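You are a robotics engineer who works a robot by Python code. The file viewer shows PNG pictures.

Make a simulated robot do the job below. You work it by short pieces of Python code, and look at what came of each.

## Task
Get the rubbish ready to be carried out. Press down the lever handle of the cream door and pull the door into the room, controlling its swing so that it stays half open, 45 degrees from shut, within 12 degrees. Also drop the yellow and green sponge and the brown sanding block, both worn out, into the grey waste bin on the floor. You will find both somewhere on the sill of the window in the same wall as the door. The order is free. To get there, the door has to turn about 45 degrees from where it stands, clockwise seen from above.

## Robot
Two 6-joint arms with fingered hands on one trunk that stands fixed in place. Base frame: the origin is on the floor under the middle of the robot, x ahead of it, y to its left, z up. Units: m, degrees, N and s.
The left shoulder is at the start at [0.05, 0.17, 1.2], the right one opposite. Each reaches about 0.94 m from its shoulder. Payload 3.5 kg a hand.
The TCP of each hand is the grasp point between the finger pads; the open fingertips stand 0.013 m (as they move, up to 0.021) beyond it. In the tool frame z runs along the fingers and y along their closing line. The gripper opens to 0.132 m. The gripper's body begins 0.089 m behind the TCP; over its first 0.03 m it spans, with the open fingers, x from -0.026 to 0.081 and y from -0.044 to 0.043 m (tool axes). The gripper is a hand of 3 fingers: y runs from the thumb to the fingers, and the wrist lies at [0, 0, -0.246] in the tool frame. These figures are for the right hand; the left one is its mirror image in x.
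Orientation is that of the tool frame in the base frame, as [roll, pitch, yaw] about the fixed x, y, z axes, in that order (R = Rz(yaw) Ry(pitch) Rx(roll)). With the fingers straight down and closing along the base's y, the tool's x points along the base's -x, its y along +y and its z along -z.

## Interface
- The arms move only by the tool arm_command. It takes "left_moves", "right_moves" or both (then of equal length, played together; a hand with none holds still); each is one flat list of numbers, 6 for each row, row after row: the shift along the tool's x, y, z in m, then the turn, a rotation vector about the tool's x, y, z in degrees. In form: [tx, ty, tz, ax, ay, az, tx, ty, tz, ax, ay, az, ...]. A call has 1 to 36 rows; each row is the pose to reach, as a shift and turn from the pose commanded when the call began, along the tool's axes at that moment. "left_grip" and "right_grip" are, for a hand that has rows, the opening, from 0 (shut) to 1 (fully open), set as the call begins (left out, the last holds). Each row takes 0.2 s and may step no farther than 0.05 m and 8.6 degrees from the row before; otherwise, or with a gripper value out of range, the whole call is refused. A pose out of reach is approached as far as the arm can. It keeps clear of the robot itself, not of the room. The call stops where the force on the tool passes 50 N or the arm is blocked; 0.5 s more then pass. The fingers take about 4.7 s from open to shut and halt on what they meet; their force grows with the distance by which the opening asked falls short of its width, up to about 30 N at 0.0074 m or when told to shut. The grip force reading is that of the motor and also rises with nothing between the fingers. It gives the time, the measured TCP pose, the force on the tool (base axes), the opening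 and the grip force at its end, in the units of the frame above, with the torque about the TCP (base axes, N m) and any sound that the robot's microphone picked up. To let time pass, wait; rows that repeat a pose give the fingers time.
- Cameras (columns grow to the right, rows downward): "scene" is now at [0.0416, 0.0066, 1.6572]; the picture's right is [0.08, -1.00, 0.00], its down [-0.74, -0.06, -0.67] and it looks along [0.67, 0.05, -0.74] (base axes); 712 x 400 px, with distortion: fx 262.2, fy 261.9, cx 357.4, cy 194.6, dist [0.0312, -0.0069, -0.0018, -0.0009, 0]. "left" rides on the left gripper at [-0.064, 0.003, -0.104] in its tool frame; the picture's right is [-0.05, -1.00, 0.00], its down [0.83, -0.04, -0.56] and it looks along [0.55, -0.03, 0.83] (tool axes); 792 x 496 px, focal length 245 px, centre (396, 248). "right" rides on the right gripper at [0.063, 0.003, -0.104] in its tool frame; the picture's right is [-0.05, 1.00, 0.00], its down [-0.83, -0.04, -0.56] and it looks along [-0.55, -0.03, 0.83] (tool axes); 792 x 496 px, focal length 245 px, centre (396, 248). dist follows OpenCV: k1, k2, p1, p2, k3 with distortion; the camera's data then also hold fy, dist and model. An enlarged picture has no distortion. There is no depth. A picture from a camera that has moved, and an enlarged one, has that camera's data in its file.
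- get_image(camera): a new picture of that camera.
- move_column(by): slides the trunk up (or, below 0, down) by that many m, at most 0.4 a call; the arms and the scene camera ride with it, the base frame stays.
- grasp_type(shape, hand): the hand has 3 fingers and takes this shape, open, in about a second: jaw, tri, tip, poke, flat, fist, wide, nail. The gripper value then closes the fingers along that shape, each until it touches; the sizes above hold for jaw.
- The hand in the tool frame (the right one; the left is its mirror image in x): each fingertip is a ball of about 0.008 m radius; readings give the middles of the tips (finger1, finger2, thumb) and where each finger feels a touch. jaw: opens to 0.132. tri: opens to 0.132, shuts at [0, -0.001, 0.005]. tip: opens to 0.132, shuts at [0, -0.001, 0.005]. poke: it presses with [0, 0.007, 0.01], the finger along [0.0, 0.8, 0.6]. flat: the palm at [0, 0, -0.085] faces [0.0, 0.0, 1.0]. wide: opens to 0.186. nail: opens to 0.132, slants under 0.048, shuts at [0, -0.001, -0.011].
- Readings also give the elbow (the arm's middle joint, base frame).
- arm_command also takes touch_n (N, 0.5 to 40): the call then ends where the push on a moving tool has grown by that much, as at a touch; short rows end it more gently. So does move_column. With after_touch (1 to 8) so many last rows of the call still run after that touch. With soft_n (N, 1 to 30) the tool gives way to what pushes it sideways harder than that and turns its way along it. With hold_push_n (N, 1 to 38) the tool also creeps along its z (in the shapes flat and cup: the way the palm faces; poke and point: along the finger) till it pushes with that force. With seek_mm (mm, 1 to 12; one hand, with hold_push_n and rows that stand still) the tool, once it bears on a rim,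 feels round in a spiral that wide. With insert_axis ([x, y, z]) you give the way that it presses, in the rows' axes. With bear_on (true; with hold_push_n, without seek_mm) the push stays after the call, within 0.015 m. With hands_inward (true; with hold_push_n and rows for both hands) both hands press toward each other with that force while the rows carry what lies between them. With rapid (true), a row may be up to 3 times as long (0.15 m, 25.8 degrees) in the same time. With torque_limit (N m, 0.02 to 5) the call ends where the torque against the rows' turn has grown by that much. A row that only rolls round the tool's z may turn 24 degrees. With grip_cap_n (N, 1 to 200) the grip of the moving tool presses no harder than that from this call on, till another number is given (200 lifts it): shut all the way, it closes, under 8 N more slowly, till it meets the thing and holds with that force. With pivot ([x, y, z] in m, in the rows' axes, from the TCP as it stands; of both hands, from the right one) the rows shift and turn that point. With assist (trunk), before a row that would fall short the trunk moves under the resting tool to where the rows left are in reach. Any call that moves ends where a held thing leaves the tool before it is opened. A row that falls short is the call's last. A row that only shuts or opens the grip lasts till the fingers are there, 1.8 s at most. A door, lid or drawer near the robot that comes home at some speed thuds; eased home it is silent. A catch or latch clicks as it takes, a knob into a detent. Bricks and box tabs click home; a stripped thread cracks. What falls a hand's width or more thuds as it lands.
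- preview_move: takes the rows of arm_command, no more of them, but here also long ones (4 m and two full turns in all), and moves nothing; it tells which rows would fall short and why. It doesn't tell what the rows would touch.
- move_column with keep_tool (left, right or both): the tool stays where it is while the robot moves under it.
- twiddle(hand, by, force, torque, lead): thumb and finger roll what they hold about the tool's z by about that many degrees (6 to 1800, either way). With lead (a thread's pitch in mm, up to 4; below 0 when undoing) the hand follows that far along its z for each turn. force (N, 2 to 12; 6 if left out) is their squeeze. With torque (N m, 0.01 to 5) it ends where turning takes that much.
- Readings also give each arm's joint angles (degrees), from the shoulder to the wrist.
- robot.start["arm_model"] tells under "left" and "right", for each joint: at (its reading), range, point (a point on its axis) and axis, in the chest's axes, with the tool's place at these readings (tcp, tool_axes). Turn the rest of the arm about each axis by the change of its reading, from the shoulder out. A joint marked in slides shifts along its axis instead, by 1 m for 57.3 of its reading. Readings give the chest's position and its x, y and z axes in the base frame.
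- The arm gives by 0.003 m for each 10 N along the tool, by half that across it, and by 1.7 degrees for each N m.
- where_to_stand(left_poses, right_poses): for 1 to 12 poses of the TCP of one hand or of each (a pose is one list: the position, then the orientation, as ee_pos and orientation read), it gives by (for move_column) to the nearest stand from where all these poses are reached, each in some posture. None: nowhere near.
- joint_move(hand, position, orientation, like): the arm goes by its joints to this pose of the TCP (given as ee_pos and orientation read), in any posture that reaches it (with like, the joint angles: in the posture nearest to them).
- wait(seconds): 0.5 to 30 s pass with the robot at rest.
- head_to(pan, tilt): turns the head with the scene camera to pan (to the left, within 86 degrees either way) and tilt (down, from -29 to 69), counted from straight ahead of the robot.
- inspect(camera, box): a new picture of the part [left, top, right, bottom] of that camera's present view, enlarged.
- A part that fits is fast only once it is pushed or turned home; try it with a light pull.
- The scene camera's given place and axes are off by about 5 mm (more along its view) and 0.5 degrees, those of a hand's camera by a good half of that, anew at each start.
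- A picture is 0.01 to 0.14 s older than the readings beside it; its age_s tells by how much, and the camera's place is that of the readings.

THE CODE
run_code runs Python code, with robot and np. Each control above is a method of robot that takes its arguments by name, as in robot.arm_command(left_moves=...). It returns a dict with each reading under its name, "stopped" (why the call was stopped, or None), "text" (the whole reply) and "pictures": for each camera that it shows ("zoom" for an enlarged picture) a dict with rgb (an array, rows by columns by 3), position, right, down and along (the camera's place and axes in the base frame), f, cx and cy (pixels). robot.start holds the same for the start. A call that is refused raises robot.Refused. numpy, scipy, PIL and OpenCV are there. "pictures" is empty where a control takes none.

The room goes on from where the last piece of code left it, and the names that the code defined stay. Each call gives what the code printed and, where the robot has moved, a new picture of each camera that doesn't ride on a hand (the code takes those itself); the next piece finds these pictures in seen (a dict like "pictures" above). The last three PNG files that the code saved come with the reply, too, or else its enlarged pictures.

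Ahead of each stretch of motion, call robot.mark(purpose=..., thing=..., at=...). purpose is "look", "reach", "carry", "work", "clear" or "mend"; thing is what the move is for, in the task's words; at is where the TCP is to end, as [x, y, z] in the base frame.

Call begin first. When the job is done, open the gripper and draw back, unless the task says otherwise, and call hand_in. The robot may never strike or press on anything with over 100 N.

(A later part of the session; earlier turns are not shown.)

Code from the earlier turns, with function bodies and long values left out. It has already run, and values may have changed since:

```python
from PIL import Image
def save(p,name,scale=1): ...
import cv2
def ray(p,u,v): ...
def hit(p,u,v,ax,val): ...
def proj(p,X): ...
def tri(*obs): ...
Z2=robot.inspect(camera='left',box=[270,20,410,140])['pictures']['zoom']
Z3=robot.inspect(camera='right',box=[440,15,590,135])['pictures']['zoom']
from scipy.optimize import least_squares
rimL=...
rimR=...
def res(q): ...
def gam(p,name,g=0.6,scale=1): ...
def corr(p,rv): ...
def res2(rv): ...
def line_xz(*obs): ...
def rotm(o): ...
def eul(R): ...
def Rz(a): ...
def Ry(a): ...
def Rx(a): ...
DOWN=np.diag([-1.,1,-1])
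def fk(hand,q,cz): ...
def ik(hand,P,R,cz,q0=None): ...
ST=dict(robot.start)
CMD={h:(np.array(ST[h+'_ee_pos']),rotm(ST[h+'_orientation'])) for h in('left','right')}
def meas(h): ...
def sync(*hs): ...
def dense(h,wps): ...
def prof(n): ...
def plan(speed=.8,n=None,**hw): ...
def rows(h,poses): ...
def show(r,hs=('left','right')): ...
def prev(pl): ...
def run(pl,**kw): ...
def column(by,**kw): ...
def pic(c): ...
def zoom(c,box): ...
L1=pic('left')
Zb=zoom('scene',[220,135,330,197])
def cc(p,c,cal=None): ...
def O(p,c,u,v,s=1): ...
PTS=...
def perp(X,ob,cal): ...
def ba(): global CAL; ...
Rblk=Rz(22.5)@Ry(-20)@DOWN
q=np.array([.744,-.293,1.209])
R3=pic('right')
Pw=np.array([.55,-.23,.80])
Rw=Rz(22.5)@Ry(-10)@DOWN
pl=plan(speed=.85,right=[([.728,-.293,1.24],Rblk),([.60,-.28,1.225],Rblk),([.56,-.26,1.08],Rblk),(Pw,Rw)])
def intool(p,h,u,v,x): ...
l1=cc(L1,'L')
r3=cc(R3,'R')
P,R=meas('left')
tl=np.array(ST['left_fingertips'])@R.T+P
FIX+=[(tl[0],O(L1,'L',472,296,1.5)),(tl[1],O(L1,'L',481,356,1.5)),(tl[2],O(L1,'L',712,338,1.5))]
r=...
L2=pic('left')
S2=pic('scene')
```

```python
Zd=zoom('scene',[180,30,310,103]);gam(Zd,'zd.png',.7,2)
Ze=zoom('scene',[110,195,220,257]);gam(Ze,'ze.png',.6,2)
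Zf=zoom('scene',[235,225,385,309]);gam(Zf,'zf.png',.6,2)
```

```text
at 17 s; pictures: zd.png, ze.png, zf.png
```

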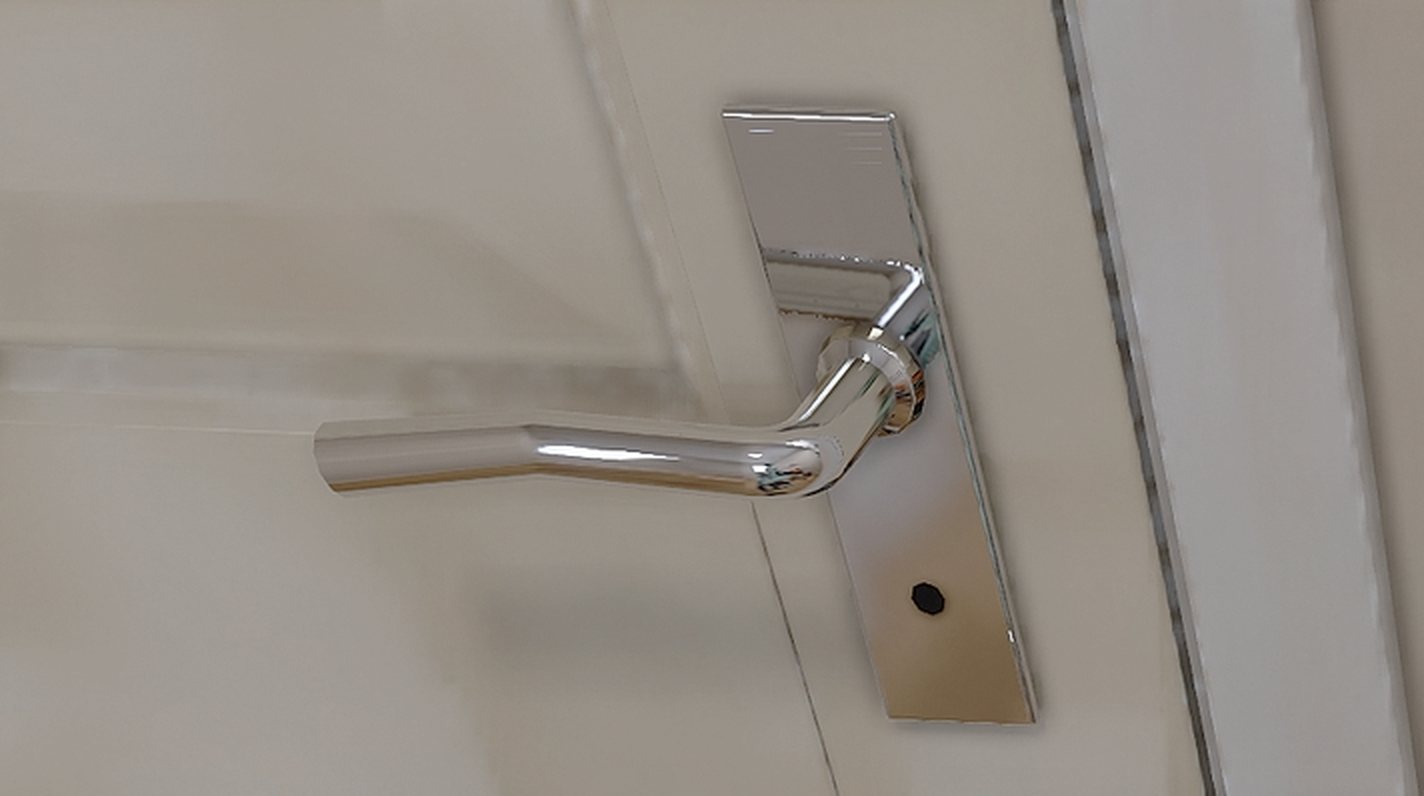

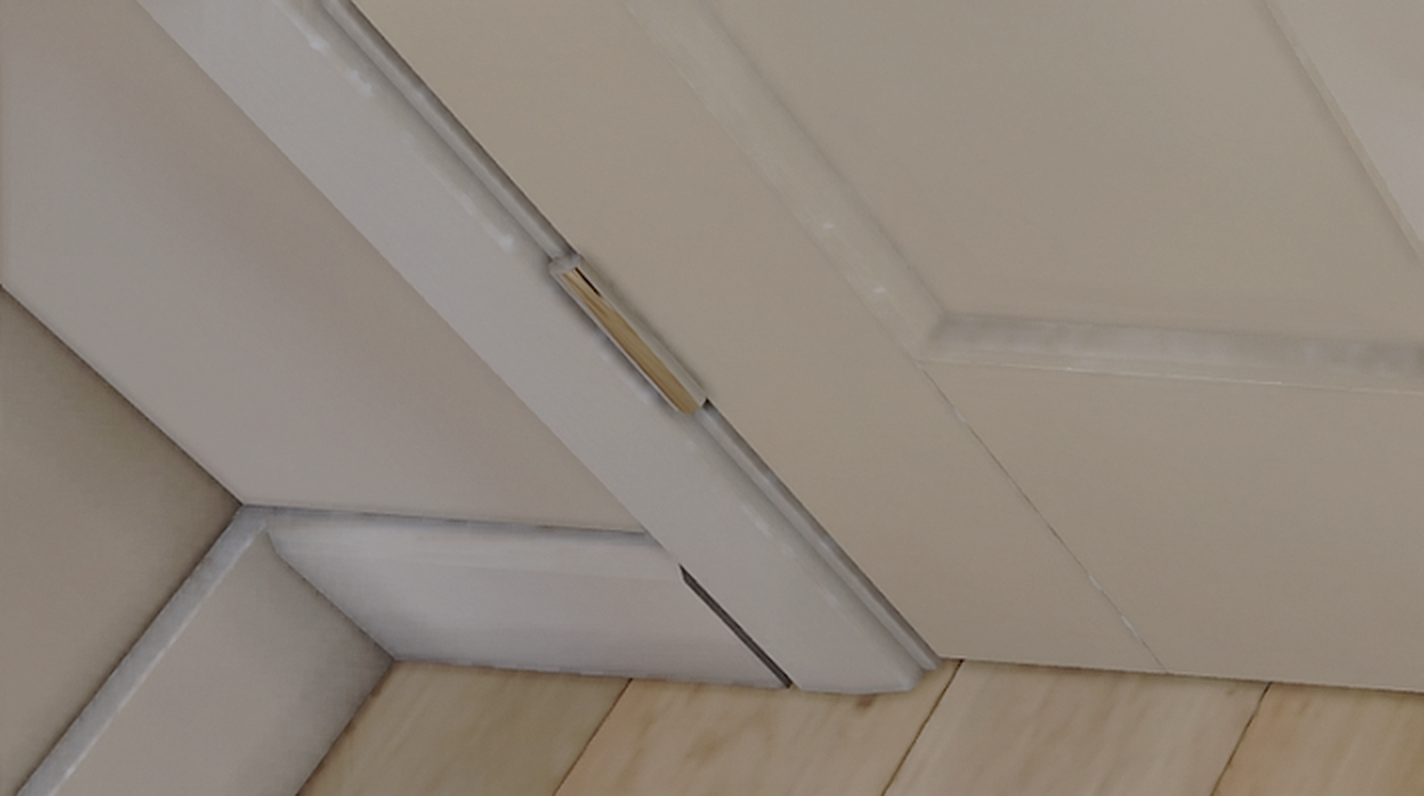

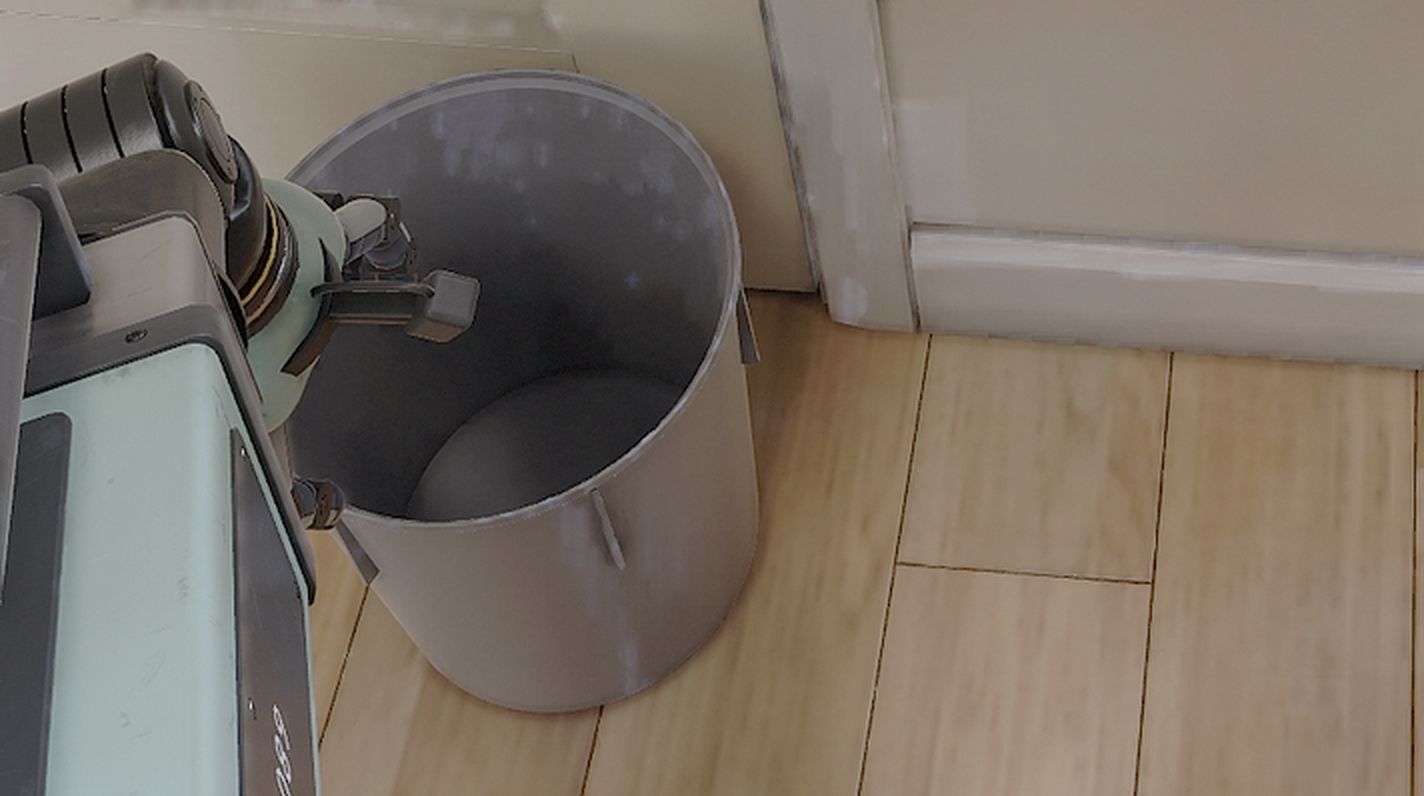

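```python
PTS['key'].append(O(Zd,'S',928,598,2));PTS['plBR'].append(O(Zd,'S',1034,723,2));PTS['plBL'].append(O(Zd,'S',888,716,2));PTS['plTR'].append(O(Zd,'S',892,120,2));PTS['plTL'].append(O(Zd,'S',722,112,2))
PTS['fl1'].append(O(Zf,'S',899,563,2));PTS['fl2'].append(O(Zf,'S',1153,583,2))
PTS['fl3'].append(O(L2,'L',754,286,1.5))
PTS['fl4']=[O(L1,'L',749,151,1.5),O(L2,'L',788,168,1.5)]
PTS['tip']=[O(Zb,'S',404,489,2),O(Zd,'S',328,457,2)]
PTS['bend']=[O(Zb,'S',578,493,2),O(Zd,'S',533,442,2)]
PTS['elb']=[O(Zb,'S',762,507,2),O(Zd,'S',765,459,2)]
X=ba()
rimL2=np.array([(291,120),(302,60),(330,15),(300,190),(330,260),(365,308),(520,372),(570,355),(610,315),(631,250),(627,180),(600,105),(560,52),(510,10)])/1.5
rimF=np.array([(520,68),(420,88),(330,138),(620,88),(700,150),(742,260),(720,350),(660,432),(580,490),(480,525),(400,527)])/2
rimL1=np.array([(583,71),(535,90),(506,140),(510,200),(545,243),(590,256),(635,235),(663,170),(645,108)])/1.5
def fitrim(obs,q0):
    def res(q):
        r=[]
        for p,c,pts in obs:
            pc=cc(p,c)
            for u,v in pts:
                Y=hit(pc,u,v,2,q[2]);r.append(np.hypot(Y[0]-q[0],Y[1]-q[1])-q[3])
        return np.array(r)
    o=least_squares(res,q0);print('rim',o.x,'rms',res(o.x).std());return o.x
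BIN0=fitrim([(Z2,'L',rimL),(Z3,'R',rimR),(L2,'L',rimL2),(L1,'L',rimL1),(Zf,'S',rimF)],[.6,.36,.29,.115])
zf=cc(Zf,'S')
for uv in[(594,490),(744,292),(338,520)]:
    Y=hit(zf,uv[0]/2,uv[1]/2,2,BIN0[2]-.005);print('tab',Y,np.degrees(np.arctan2(Y[1]-BIN0[1],Y[0]-BIN0[0])))
ze=cc(Ze,'S')
for x in(.74,.745,.75):print('hinge',hit(ze,565/2,264/2,0,x),hit(ze,692/2,405/2,0,x))
print('door bottom',hit(ze,940/2,657/2,2,.008),hit(ze,1420/2,691/2,2,.008),hit(zf,814/2,291/2,2,.008))
```

```text
cost 25.217985059397538 215
S [-0.0004  0.0036 -0.0063] [ 0.5244  0.0856 -0.1124]
L [ 0.001   0.0057 -0.0018] [-0.349  -0.0539 -0.0283]
R [-0.0028 -0.0012 -0.0071] [ 0.1287 -0.0061 -0.3079]
bFLb [ 0.7005 -0.2575  1.1849]
bFRb [ 0.7405 -0.3532  1.1855]
bFLt [ 0.7021 -0.2557  1.2101]
bFRt [ 0.7427 -0.3537  1.2106]
bBLt [ 0.7554 -0.2328  1.2107]
bBRt [ 0.7966 -0.3312  1.2113]
reveal [ 0.7495 -0.1073  1.1815]
key [0.7474 0.3212 0.9663]
plBR [0.7486 0.3015 0.9324]
plBL [0.7481 0.3412 0.9328]
plTR [0.7487 0.3011 1.0797]
plTL [0.7487 0.3411 1.0799]
fl1 [ 0.6001  0.1883 -0.0001]
fl2 [ 0.6007  0.0492 -0.0002]
fl3 [0.3374 0.4713 0.    ]
fl4 [0.3395 0.3325 0.    ]
tip [0.6987 0.4376 1.0186]
bend [0.6939 0.3836 1.0258]
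elb [0.6966 0.3317 1.0223]
rim [0.6025 0.3658 0.2682 0.1194] rms 0.0014075204486004972
tab [0.5089 0.291  0.2632] -141.36992452857925
tab [0.6113 0.2434 0.2632] -85.88342452450378
tab [0.4863 0.3999 0.2632] 163.66431330919698
hinge [0.74   1.0254 0.3104] [0.74   1.0253 0.2213]
hinge [0.745  1.0326 0.3034] [0.745  1.0325 0.2136]
hinge [0.75   1.0398 0.2963] [0.75   1.0398 0.2059]
door bottom [0.7566 1.039  0.008 ] [0.7567 0.8207 0.008 ] [0.7562 0.2606 0.008 ]
at 17 s; pictures: none, as the robot has not moved
```

```python
Rg=Ry(-22)@Rz(-90)@DOWN
Pg=np.array([.489,.366,.204])
robot.mark(purpose='reach',thing='grey waste bin',at=Pg.tolist())
pl=plan(speed=.6,left=[([.482,.366,.30],Rg),(Pg,Rg)])
prev({'left':pl['left']+[(np.array([.472,.065,.204]),Rg)]})
r=run(pl,left_grip=.35)
gam(pic('left'),'l1.png',.7,1.5);gam(zoom('scene',[235,225,385,309]),'zf.png',.6,2)
```

```text
left hand would fall short: row 3, 4, 5, 6, 7, 8, 9, 10 (row 3: the arm would meet the robot's body; short by 0.006 m and 1.0 degrees; no clear posture reaches the last pose from here; with assist the robot looks for a place from which the rows are in reach)
left fingertips at the last pose, as now bent (base frame): [[0.512, 0.053, 0.214], [0.512, 0.077, 0.214], [0.434, 0.065, 0.184]]
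t 18.0 stopped: None chest [-0.0007, -0.0004, 0.8488]
  left ee_pos=[0.4786, 0.3651, 0.3506] orientation=[163.0, 0.2, 89.9] contact_force=[-0.7, 0.8, -0.5] moment=[-0.01, 0.0, 0.04] gripper_width=0.0457 grip_force=0.1 joint angles=[28.8, 57.1, 0.0, 3.7, 12.2, -42.9, -36.7]
  + left hand out of reach, approached as far as the arm can row 3 (row 3: the arm would meet the robot's body; short by 0.007 m and 1.0 degrees)
  + right_touch [[0.0112, 0.0536, 0.0047], [-0.012, 0.0538, 0.0044], [0.0, -0.0556, 0.0023]]
  + left joints allow a turn about the tool's z of [130.0, -210.0]
at 18 s; pictures: scene, l1.png, zf.png
```

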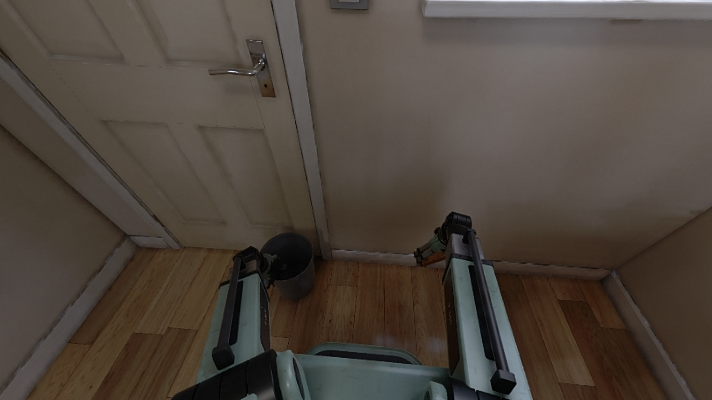

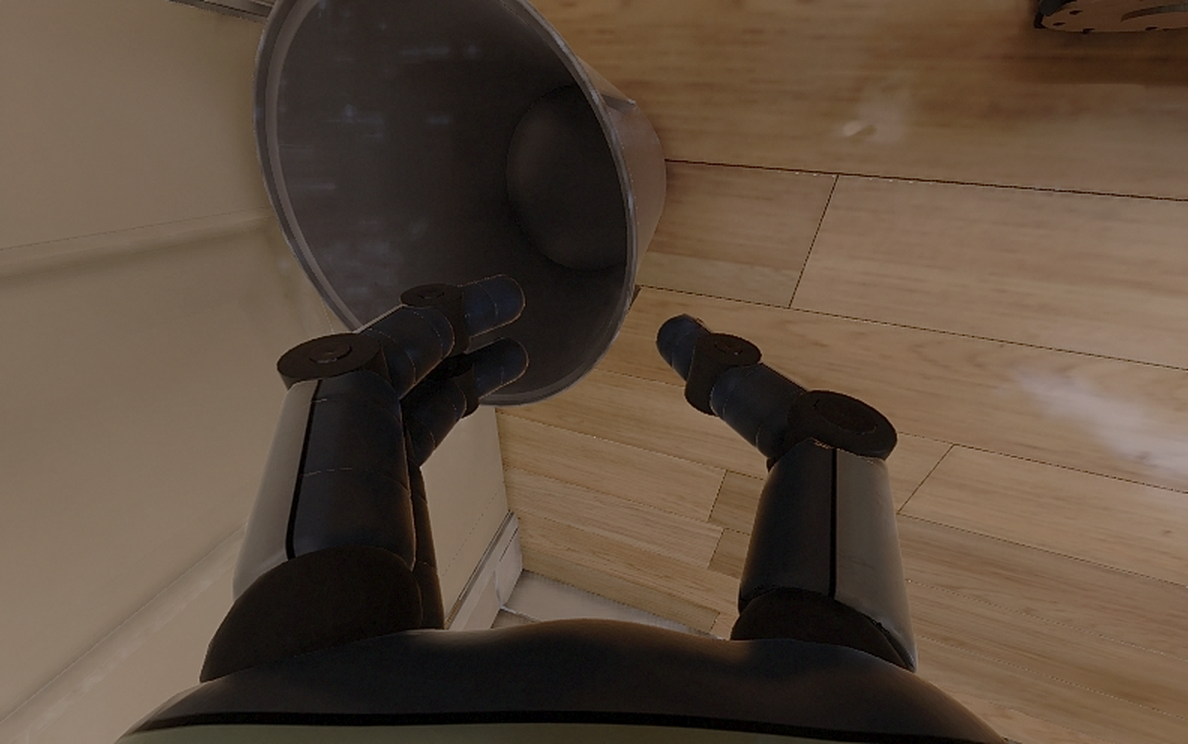

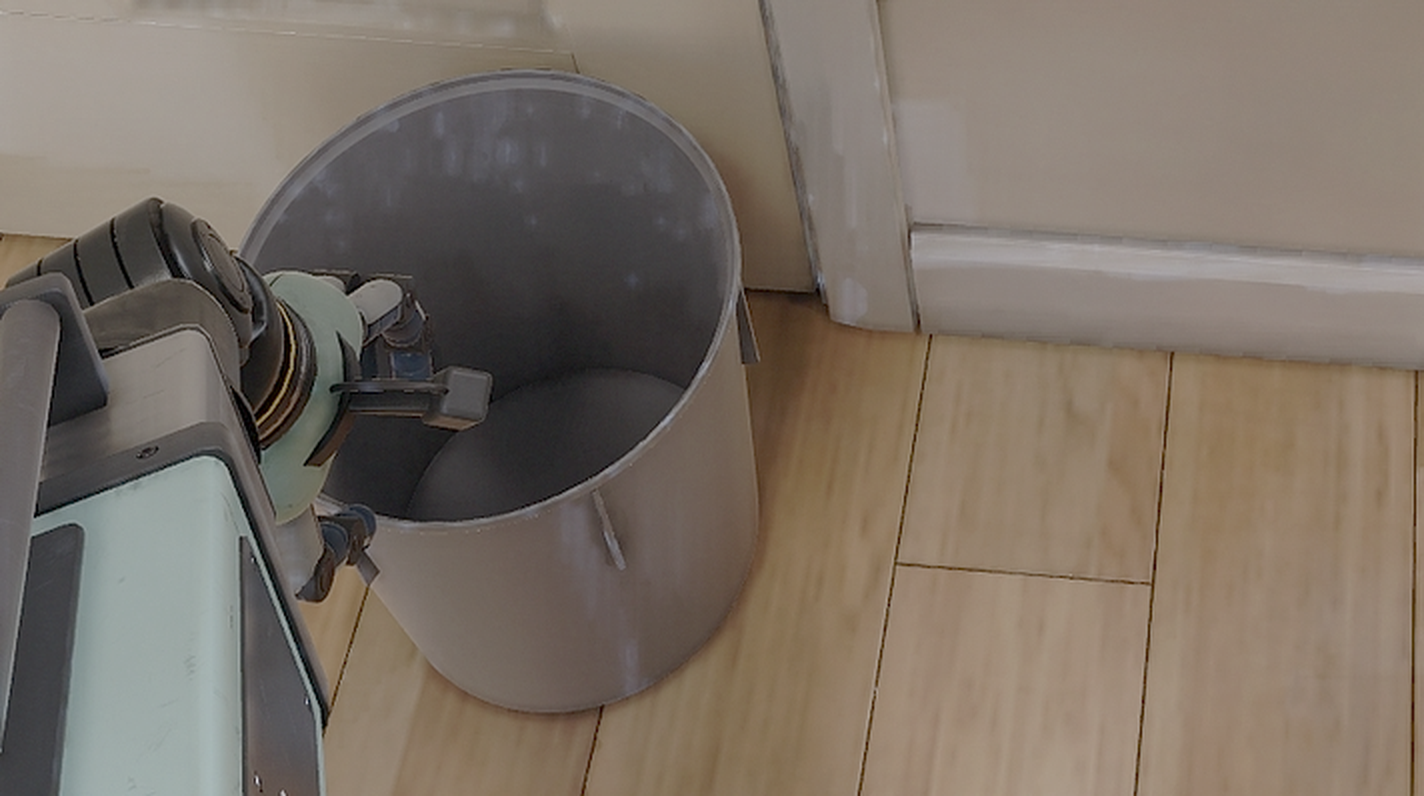

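```python
sync('left')
def ok(pl):
    t=robot.preview_move(**{h+'_moves':rows(h,p) for h,p in pl.items()})['text']
    good=t.startswith('every row is in reach')
    if not good:print(t)
    return good
def rimgrip(c,ang,tilt=22,z=.204):
    u=np.array([np.cos(np.radians(ang)),np.sin(np.radians(ang)),0])
    return np.array([c[0],c[1],z])+.1135*u, Rz(ang-180)@Ry(-tilt)@Rz(-90)@DOWN
ASIDE=np.array([.585,.065])
Pg,Rg=rimgrip(BIN0,132);Pa,_=rimgrip(ASIDE,132)
up=np.array([0,0,1.])
print(Pg,Pa)
print(ok({'left':[(p+.2*up,Rg) for p in(Pg,Pg+.04*up,Pa+.04*up,Pa,Pa+.13*up+[0,.1,0])]}))
print(robot.where_to_stand(left_poses=[list(p)+list(eul(Rg)) for p in(Pg,Pg+.04*up,Pa+.04*up,Pa)])['text'])
for p in(Pg,Pg+.04*up,Pa+.04*up,Pa,Pa+.1*up):print(ik('left',p,Rg,.648,[20,70,0,4,20,-50,-70]))
print('right later')
for ang in(225,240,255):
  for c in(ASIDE,BIN0):
    p,R=rimgrip(c,ang);print(ang,p,ik('right',p,R,.648,[-20,70,0,4,0,-50,0]))
```

```text
[0.5266 0.4502 0.204 ] [0.5091 0.1493 0.204 ]
True
by: -0.2
(array([ 40. ,  68.2,  -0. ,   9.4,  23.6, -69.2, -96.7]), np.True_)
(array([ 40. ,  72. ,   0. ,   8.6,  23.1, -72.6, -95.1]), np.True_)
(array([  6.9,  66.2,  -0. ,   1. ,  21.9, -55.2, -65.8]), np.True_)
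(array([  6.9,  61.6,   0. ,   2. ,  23.3, -50.9, -68. ]), np.True_)
(array([  6.9,  73.8,   0. ,  -0.2,  20.3, -62.3, -62.6]), np.False_)
right later
225 [ 0.5047 -0.0153  0.204 ] (array([-13. ,  61.6,  -0. ,   2. ,  16.6, -43.9, -42.3]), np.True_)
225 [0.5223 0.2855 0.204 ] (array([-43.8,  69. ,  -0. ,  10.6,   0.6, -47. ,  -1.5]), np.True_)
240 [ 0.5282 -0.0333  0.204 ] (array([ -7.5,  63.6,  -0. ,   3.8,  22.2, -51.9, -64.5]), np.True_)
240 [0.5458 0.2675 0.204 ] (array([-38.5,  69.4,   0. ,  11.1,  10.5, -49.3, -26.9]), np.True_)
255 [ 0.5556 -0.0446  0.204 ] (array([ -4.3,  65.9,  -0. ,   6.3,  24. , -60.5, -81.6]), np.True_)
255 [0.5732 0.2562 0.204 ] (array([-34. ,  70.2,  -0. ,  12.6,  17.5, -54.6, -49.2]), np.True_)
at 18 s; pictures: scene
```

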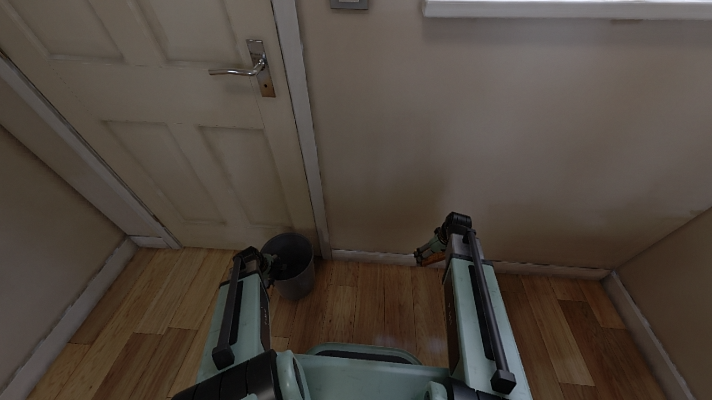

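```python
robot.mark(purpose='reach',thing='grey waste bin',at=Pg.tolist())
pl=plan(speed=.9,left=[(Pg+.2*up,Rg)])
if ok(pl):r=run(pl)
L3=pic('left')
def overlay(p,c,name,pts,g=.7,s=1.5):
    a=((np.asarray(p['rgb'])/255.)**g*255).astype(np.uint8);a=cv2.resize(a,None,fx=s,fy=s,interpolation=cv2.INTER_CUBIC)
    for u,v in proj(cc(p,c),np.array(pts,float))*s:
        if abs(u)<5000 and abs(v)<5000:cv2.circle(a,(int(round(u)),int(round(v))),2,(255,0,0),-1)
    Image.fromarray(a).save(name)
def circ(q):t=np.linspace(0,2*np.pi,48);return np.c_[q[0]+q[3]*np.cos(t),q[1]+q[3]*np.sin(t),q[2]+0*t]
overlay(L3,'L','l1.png',circ(BIN0))
```

```text
t 20.2 stopped: None chest [-0.0007, -0.0002, 0.8488]
  left ee_pos=[0.5271, 0.45, 0.405] orientation=[158.2, -0.4, 42.4] contact_force=[-0.5, 0.4, 0.3] moment=[0.01, 0.0, 0.01] gripper_width=0.0453 grip_force=0.0 joint angles=[39.9, 68.4, 0.0, 9.2, 23.4, -68.9, -96.3]
  + right_touch [[0.0107, 0.0538, 0.0049], [-0.0125, 0.0543, 0.0053], [0.0004, -0.0564, 0.0027]]
  + left joints allow a turn about the tool's z of [70.0, -260.0]
at 20 s; pictures: scene, l1.png
```

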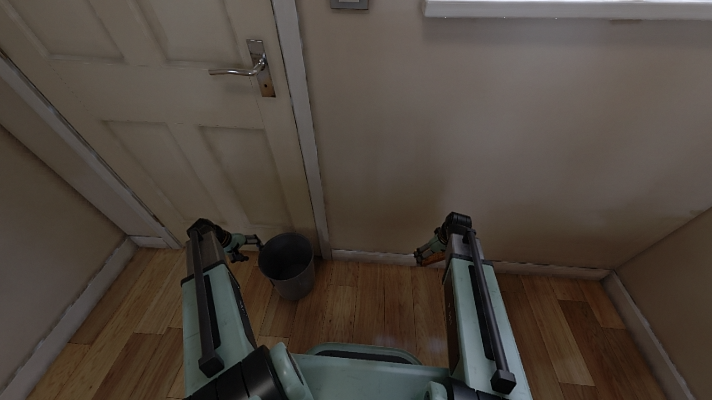

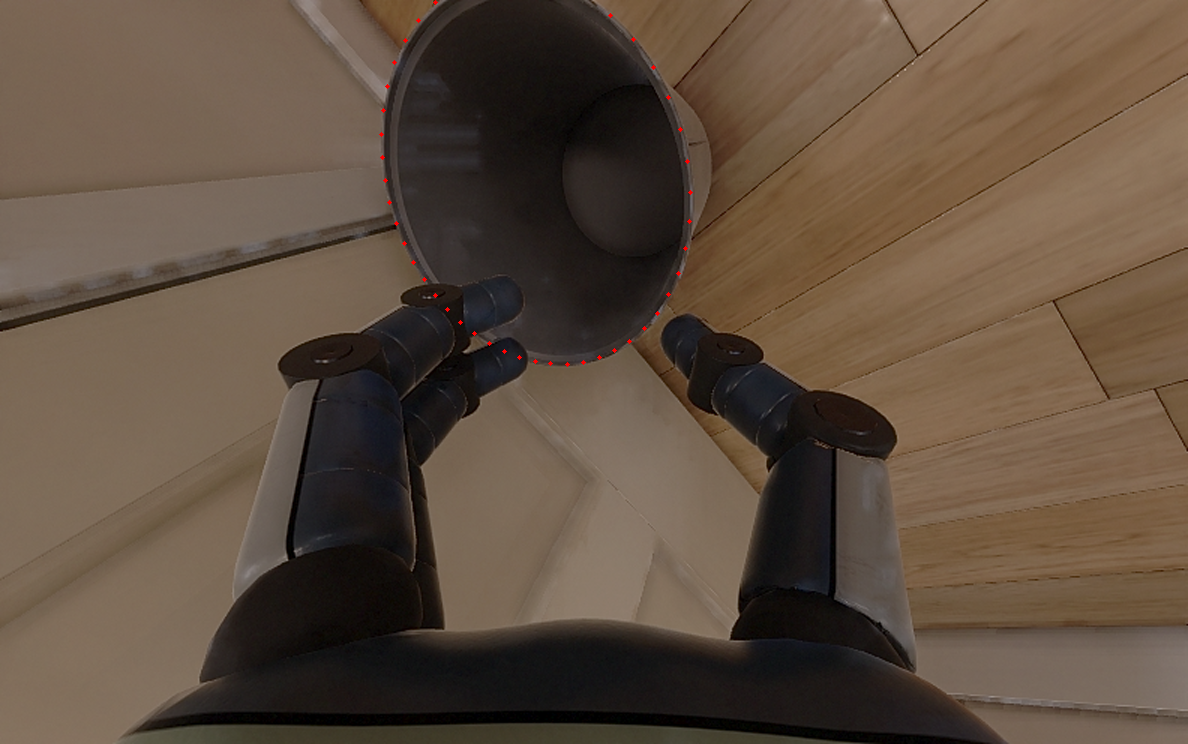

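```python
r=column(-.2,keep_tool='right')
gam(pic('left'),'l1.png',.7,1.5)
```

```text
t 23.8 stopped: None chest [0.0006, 0.0013, 0.6508]
  left ee_pos=[0.5272, 0.4498, 0.2051] orientation=[158.2, -0.3, 42.4] contact_force=[-0.4, 0.1, -0.9] moment=[-0.01, 0.0, -0.05] gripper_width=0.0453 grip_force=0.0 joint angles=[39.9, 68.3, 0.0, 9.3, 23.4, -68.7, -96.3]
  right ee_pos=[0.5497, -0.2321, 0.4517] orientation=[180.0, 10.3, -157.5] contact_force=[-0.9, -0.3, -0.5] moment=[0.01, -0.02, 0.02] gripper_width=0.1047 grip_force=10.0 joint angles=[9.8, 95.3, 0.0, 2.7, 5.5, -86.6, -122.2]
  + right_touch [[0.0116, 0.0535, 0.0061], [-0.012, 0.0532, 0.0049], [0.0, -0.0558, 0.0012]]
at 24 s; pictures: scene, l1.png
```

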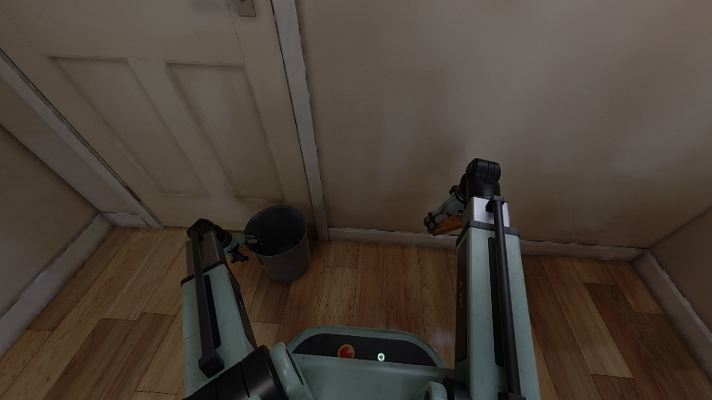

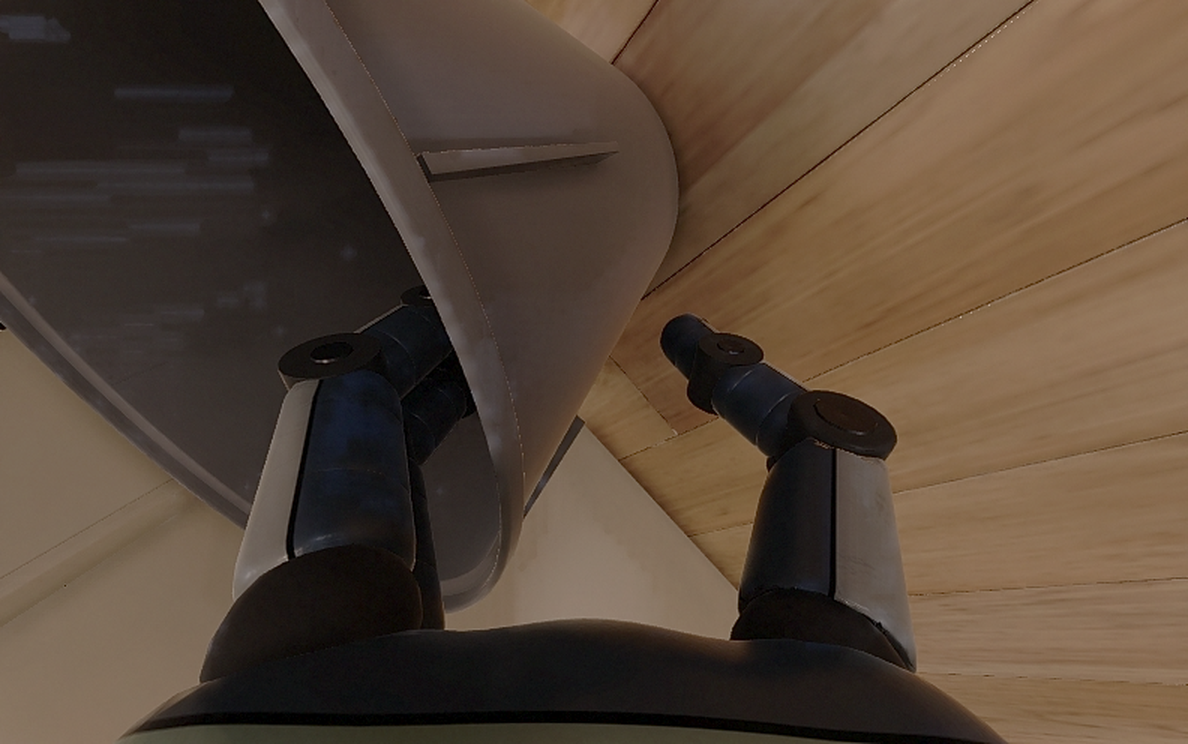

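```python
r=run({'left':[CMD['left']]},left_grip=0.0)
gam(pic('left'),'l1.png',.7,1.5);print(r['left_fingertips'])
```

```text
t 25.8 stopped: None chest [0.0007, 0.0013, 0.6507]
  left ee_pos=[0.5262, 0.4512, 0.2057] orientation=[158.3, -0.2, 42.3] contact_force=[0.0, -0.3, 0.8] moment=[0.06, 0.06, -0.02] gripper_width=0.0 grip_force=30.1 joint angles=[39.9, 68.2, 0.0, 9.3, 23.3, -68.7, -96.3]
  + left_mean force [0.22, 0.02, 0.18]
  + left_touch [[-0.0134, 0.0027, 0.0031], [0.012, 0.0039, 0.0034], [-0.0009, -0.0005, 0.006]]
  + right_mean force [0.22, -0.06, -0.69]
  + right_touch [[0.0113, 0.0539, 0.0061], [-0.0125, 0.0532, 0.0057], [-0.0002, -0.0564, 0.0012]]
  + left joints allow a turn about the tool's z of [70.0, -260.0]
[[-0.0118, 0.0081, 0.0052], [0.0118, 0.0097, 0.0052], [-0.0003, -0.0061, 0.0041]]
at 26 s; pictures: scene, l1.png
```

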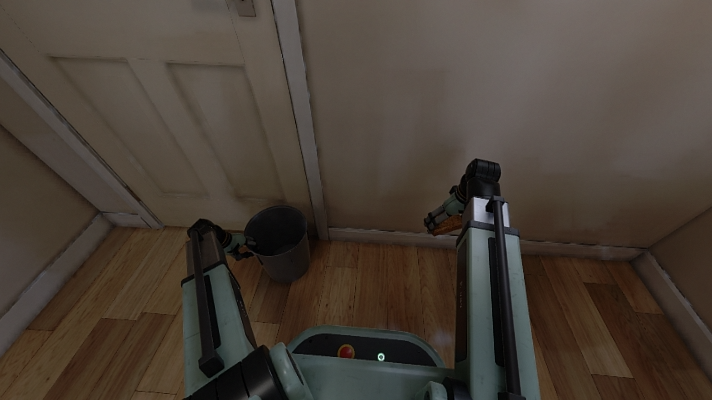

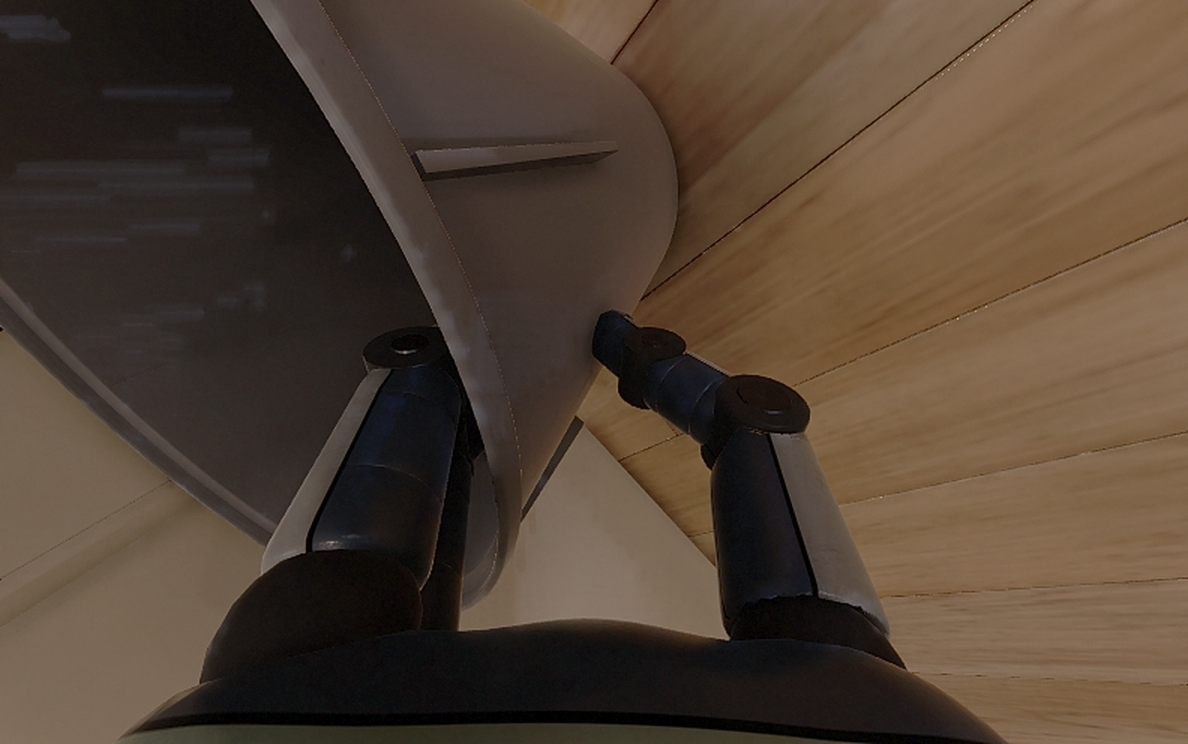

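```python
robot.mark(purpose='carry',thing='grey waste bin',at=Pa.tolist())
pl=plan(speed=.35,left=[(Pg+[-.008,-.008,.04],Rg)])
if ok(pl):r=run(pl)
gam(pic('left'),'l1.png',.7,1.5);z=zoom('scene',[200,190,400,302]);overlay(z,'S','zf.png',circ(BIN0+[-.008,-.008,.04,0]),s=2)
```

```text
t 27.2 stopped: None chest [0.0007, 0.0014, 0.6508]
  left ee_pos=[0.5187, 0.443, 0.2431] orientation=[158.1, 0.1, 41.7] contact_force=[-0.4, 0.6, -3.0] moment=[0.25, 0.24, 0.0] gripper_width=0.0 grip_force=30.0 joint angles=[40.0, 71.6, 0.0, 8.1, 23.0, -72.5, -95.3]
  + left_touch [[-0.0125, 0.0035, 0.0024], [0.0118, 0.0045, 0.003], [-0.0004, 0.0, 0.0062]]
  + right_touch [[0.0109, 0.0541, 0.0067], [-0.0123, 0.0548, 0.005], [0.0001, -0.0558, 0.0024]]
  + left joints allow a turn about the tool's z of [70.0, -260.0]
at 27 s; pictures: scene, l1.png, zf.png
```

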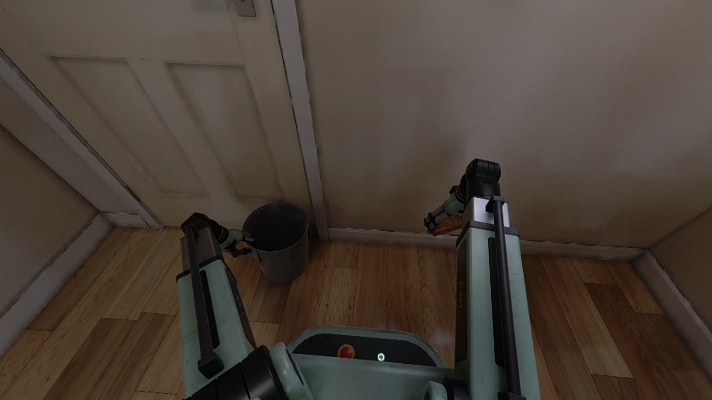

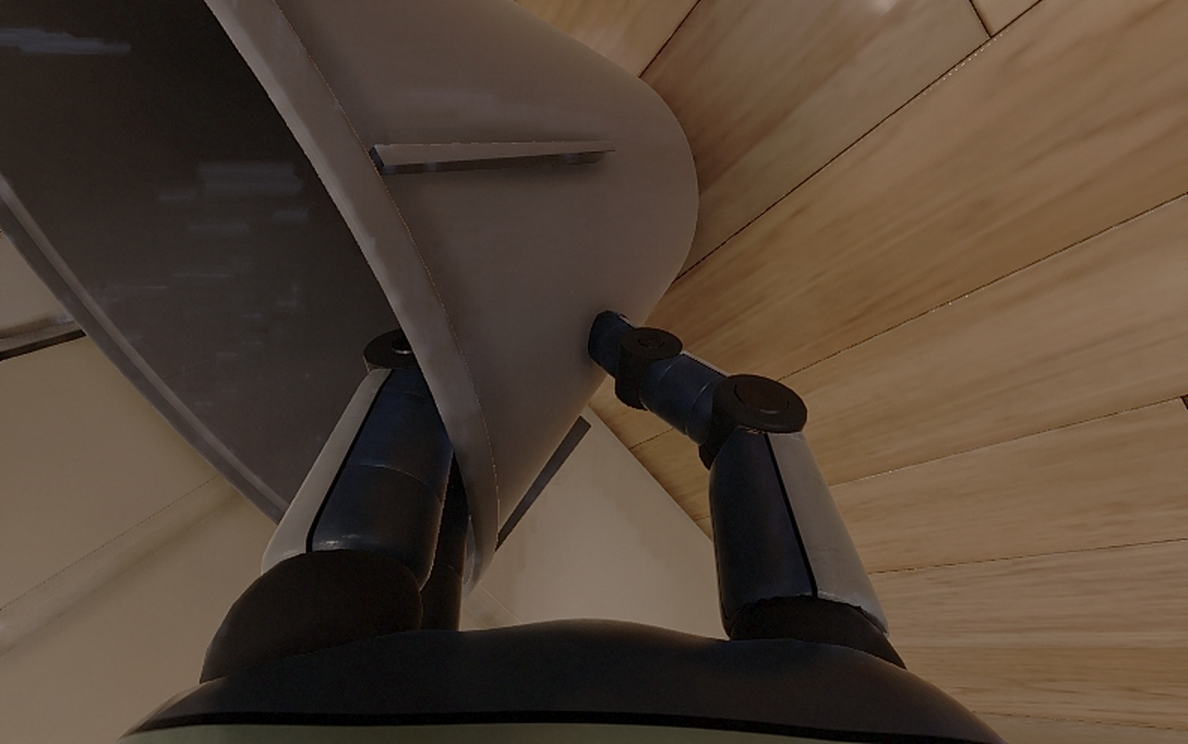

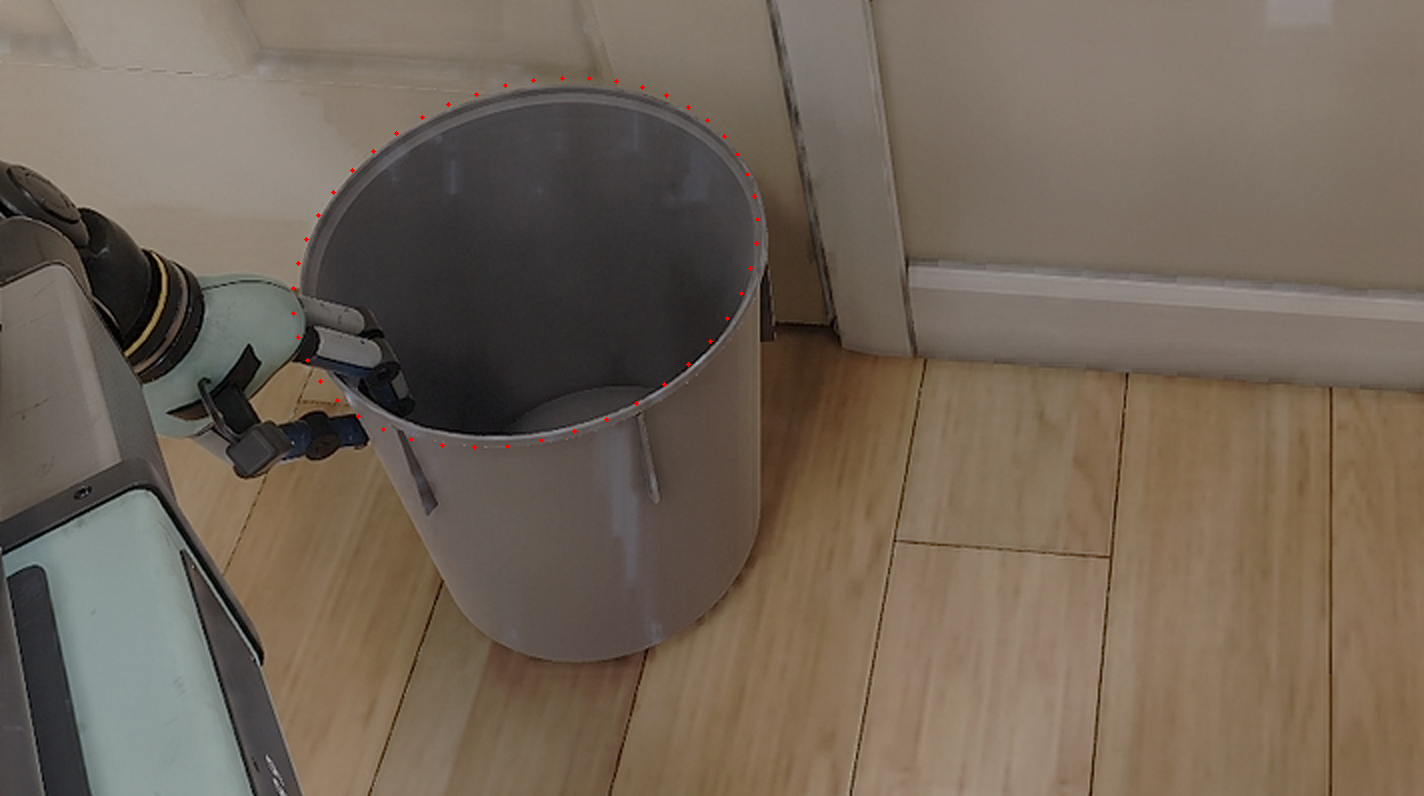

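```python
_,Ra=rimgrip(ASIDE,132,tilt=25)
pl=plan(speed=.6,left=[(Pa+[0,.02,.038],Ra),(Pa+[0,0,.012],Ra)])
pl['left']+=[(Pa+[0,0,.005],Ra),(Pa+[0,0,.001],Ra)]
if ok(pl):r=run(pl)
gam(pic('left'),'l1.png',.7,1.5);z=zoom('scene',[270,190,470,302]);overlay(z,'S','zf.png',circ(np.r_[ASIDE,BIN0[2:]]),s=2)
```

```text
t 30.7 stopped: None chest [0.0007, 0.0011, 0.6508]
  left ee_pos=[0.5093, 0.1501, 0.2063] orientation=[154.6, 0.3, 41.6] contact_force=[-0.1, 0.3, -1.8] moment=[0.12, 0.14, -0.02] gripper_width=0.0 grip_force=30.2 joint angles=[8.7, 60.7, 0.0, 1.8, 28.0, -50.0, -73.2]
  + left_touch [[-0.0129, 0.004, 0.0027], [0.0119, 0.0053, 0.0026], [-0.0014, -0.0001, 0.0059]]
  + right_touch [[0.0109, 0.0536, 0.0051], [-0.0122, 0.0542, 0.0044], [0.0002, -0.0558, 0.0022]]
  + left joints allow a turn about the tool's z of [100.0, -240.0]
at 31 s; pictures: scene, l1.png, zf.png
```

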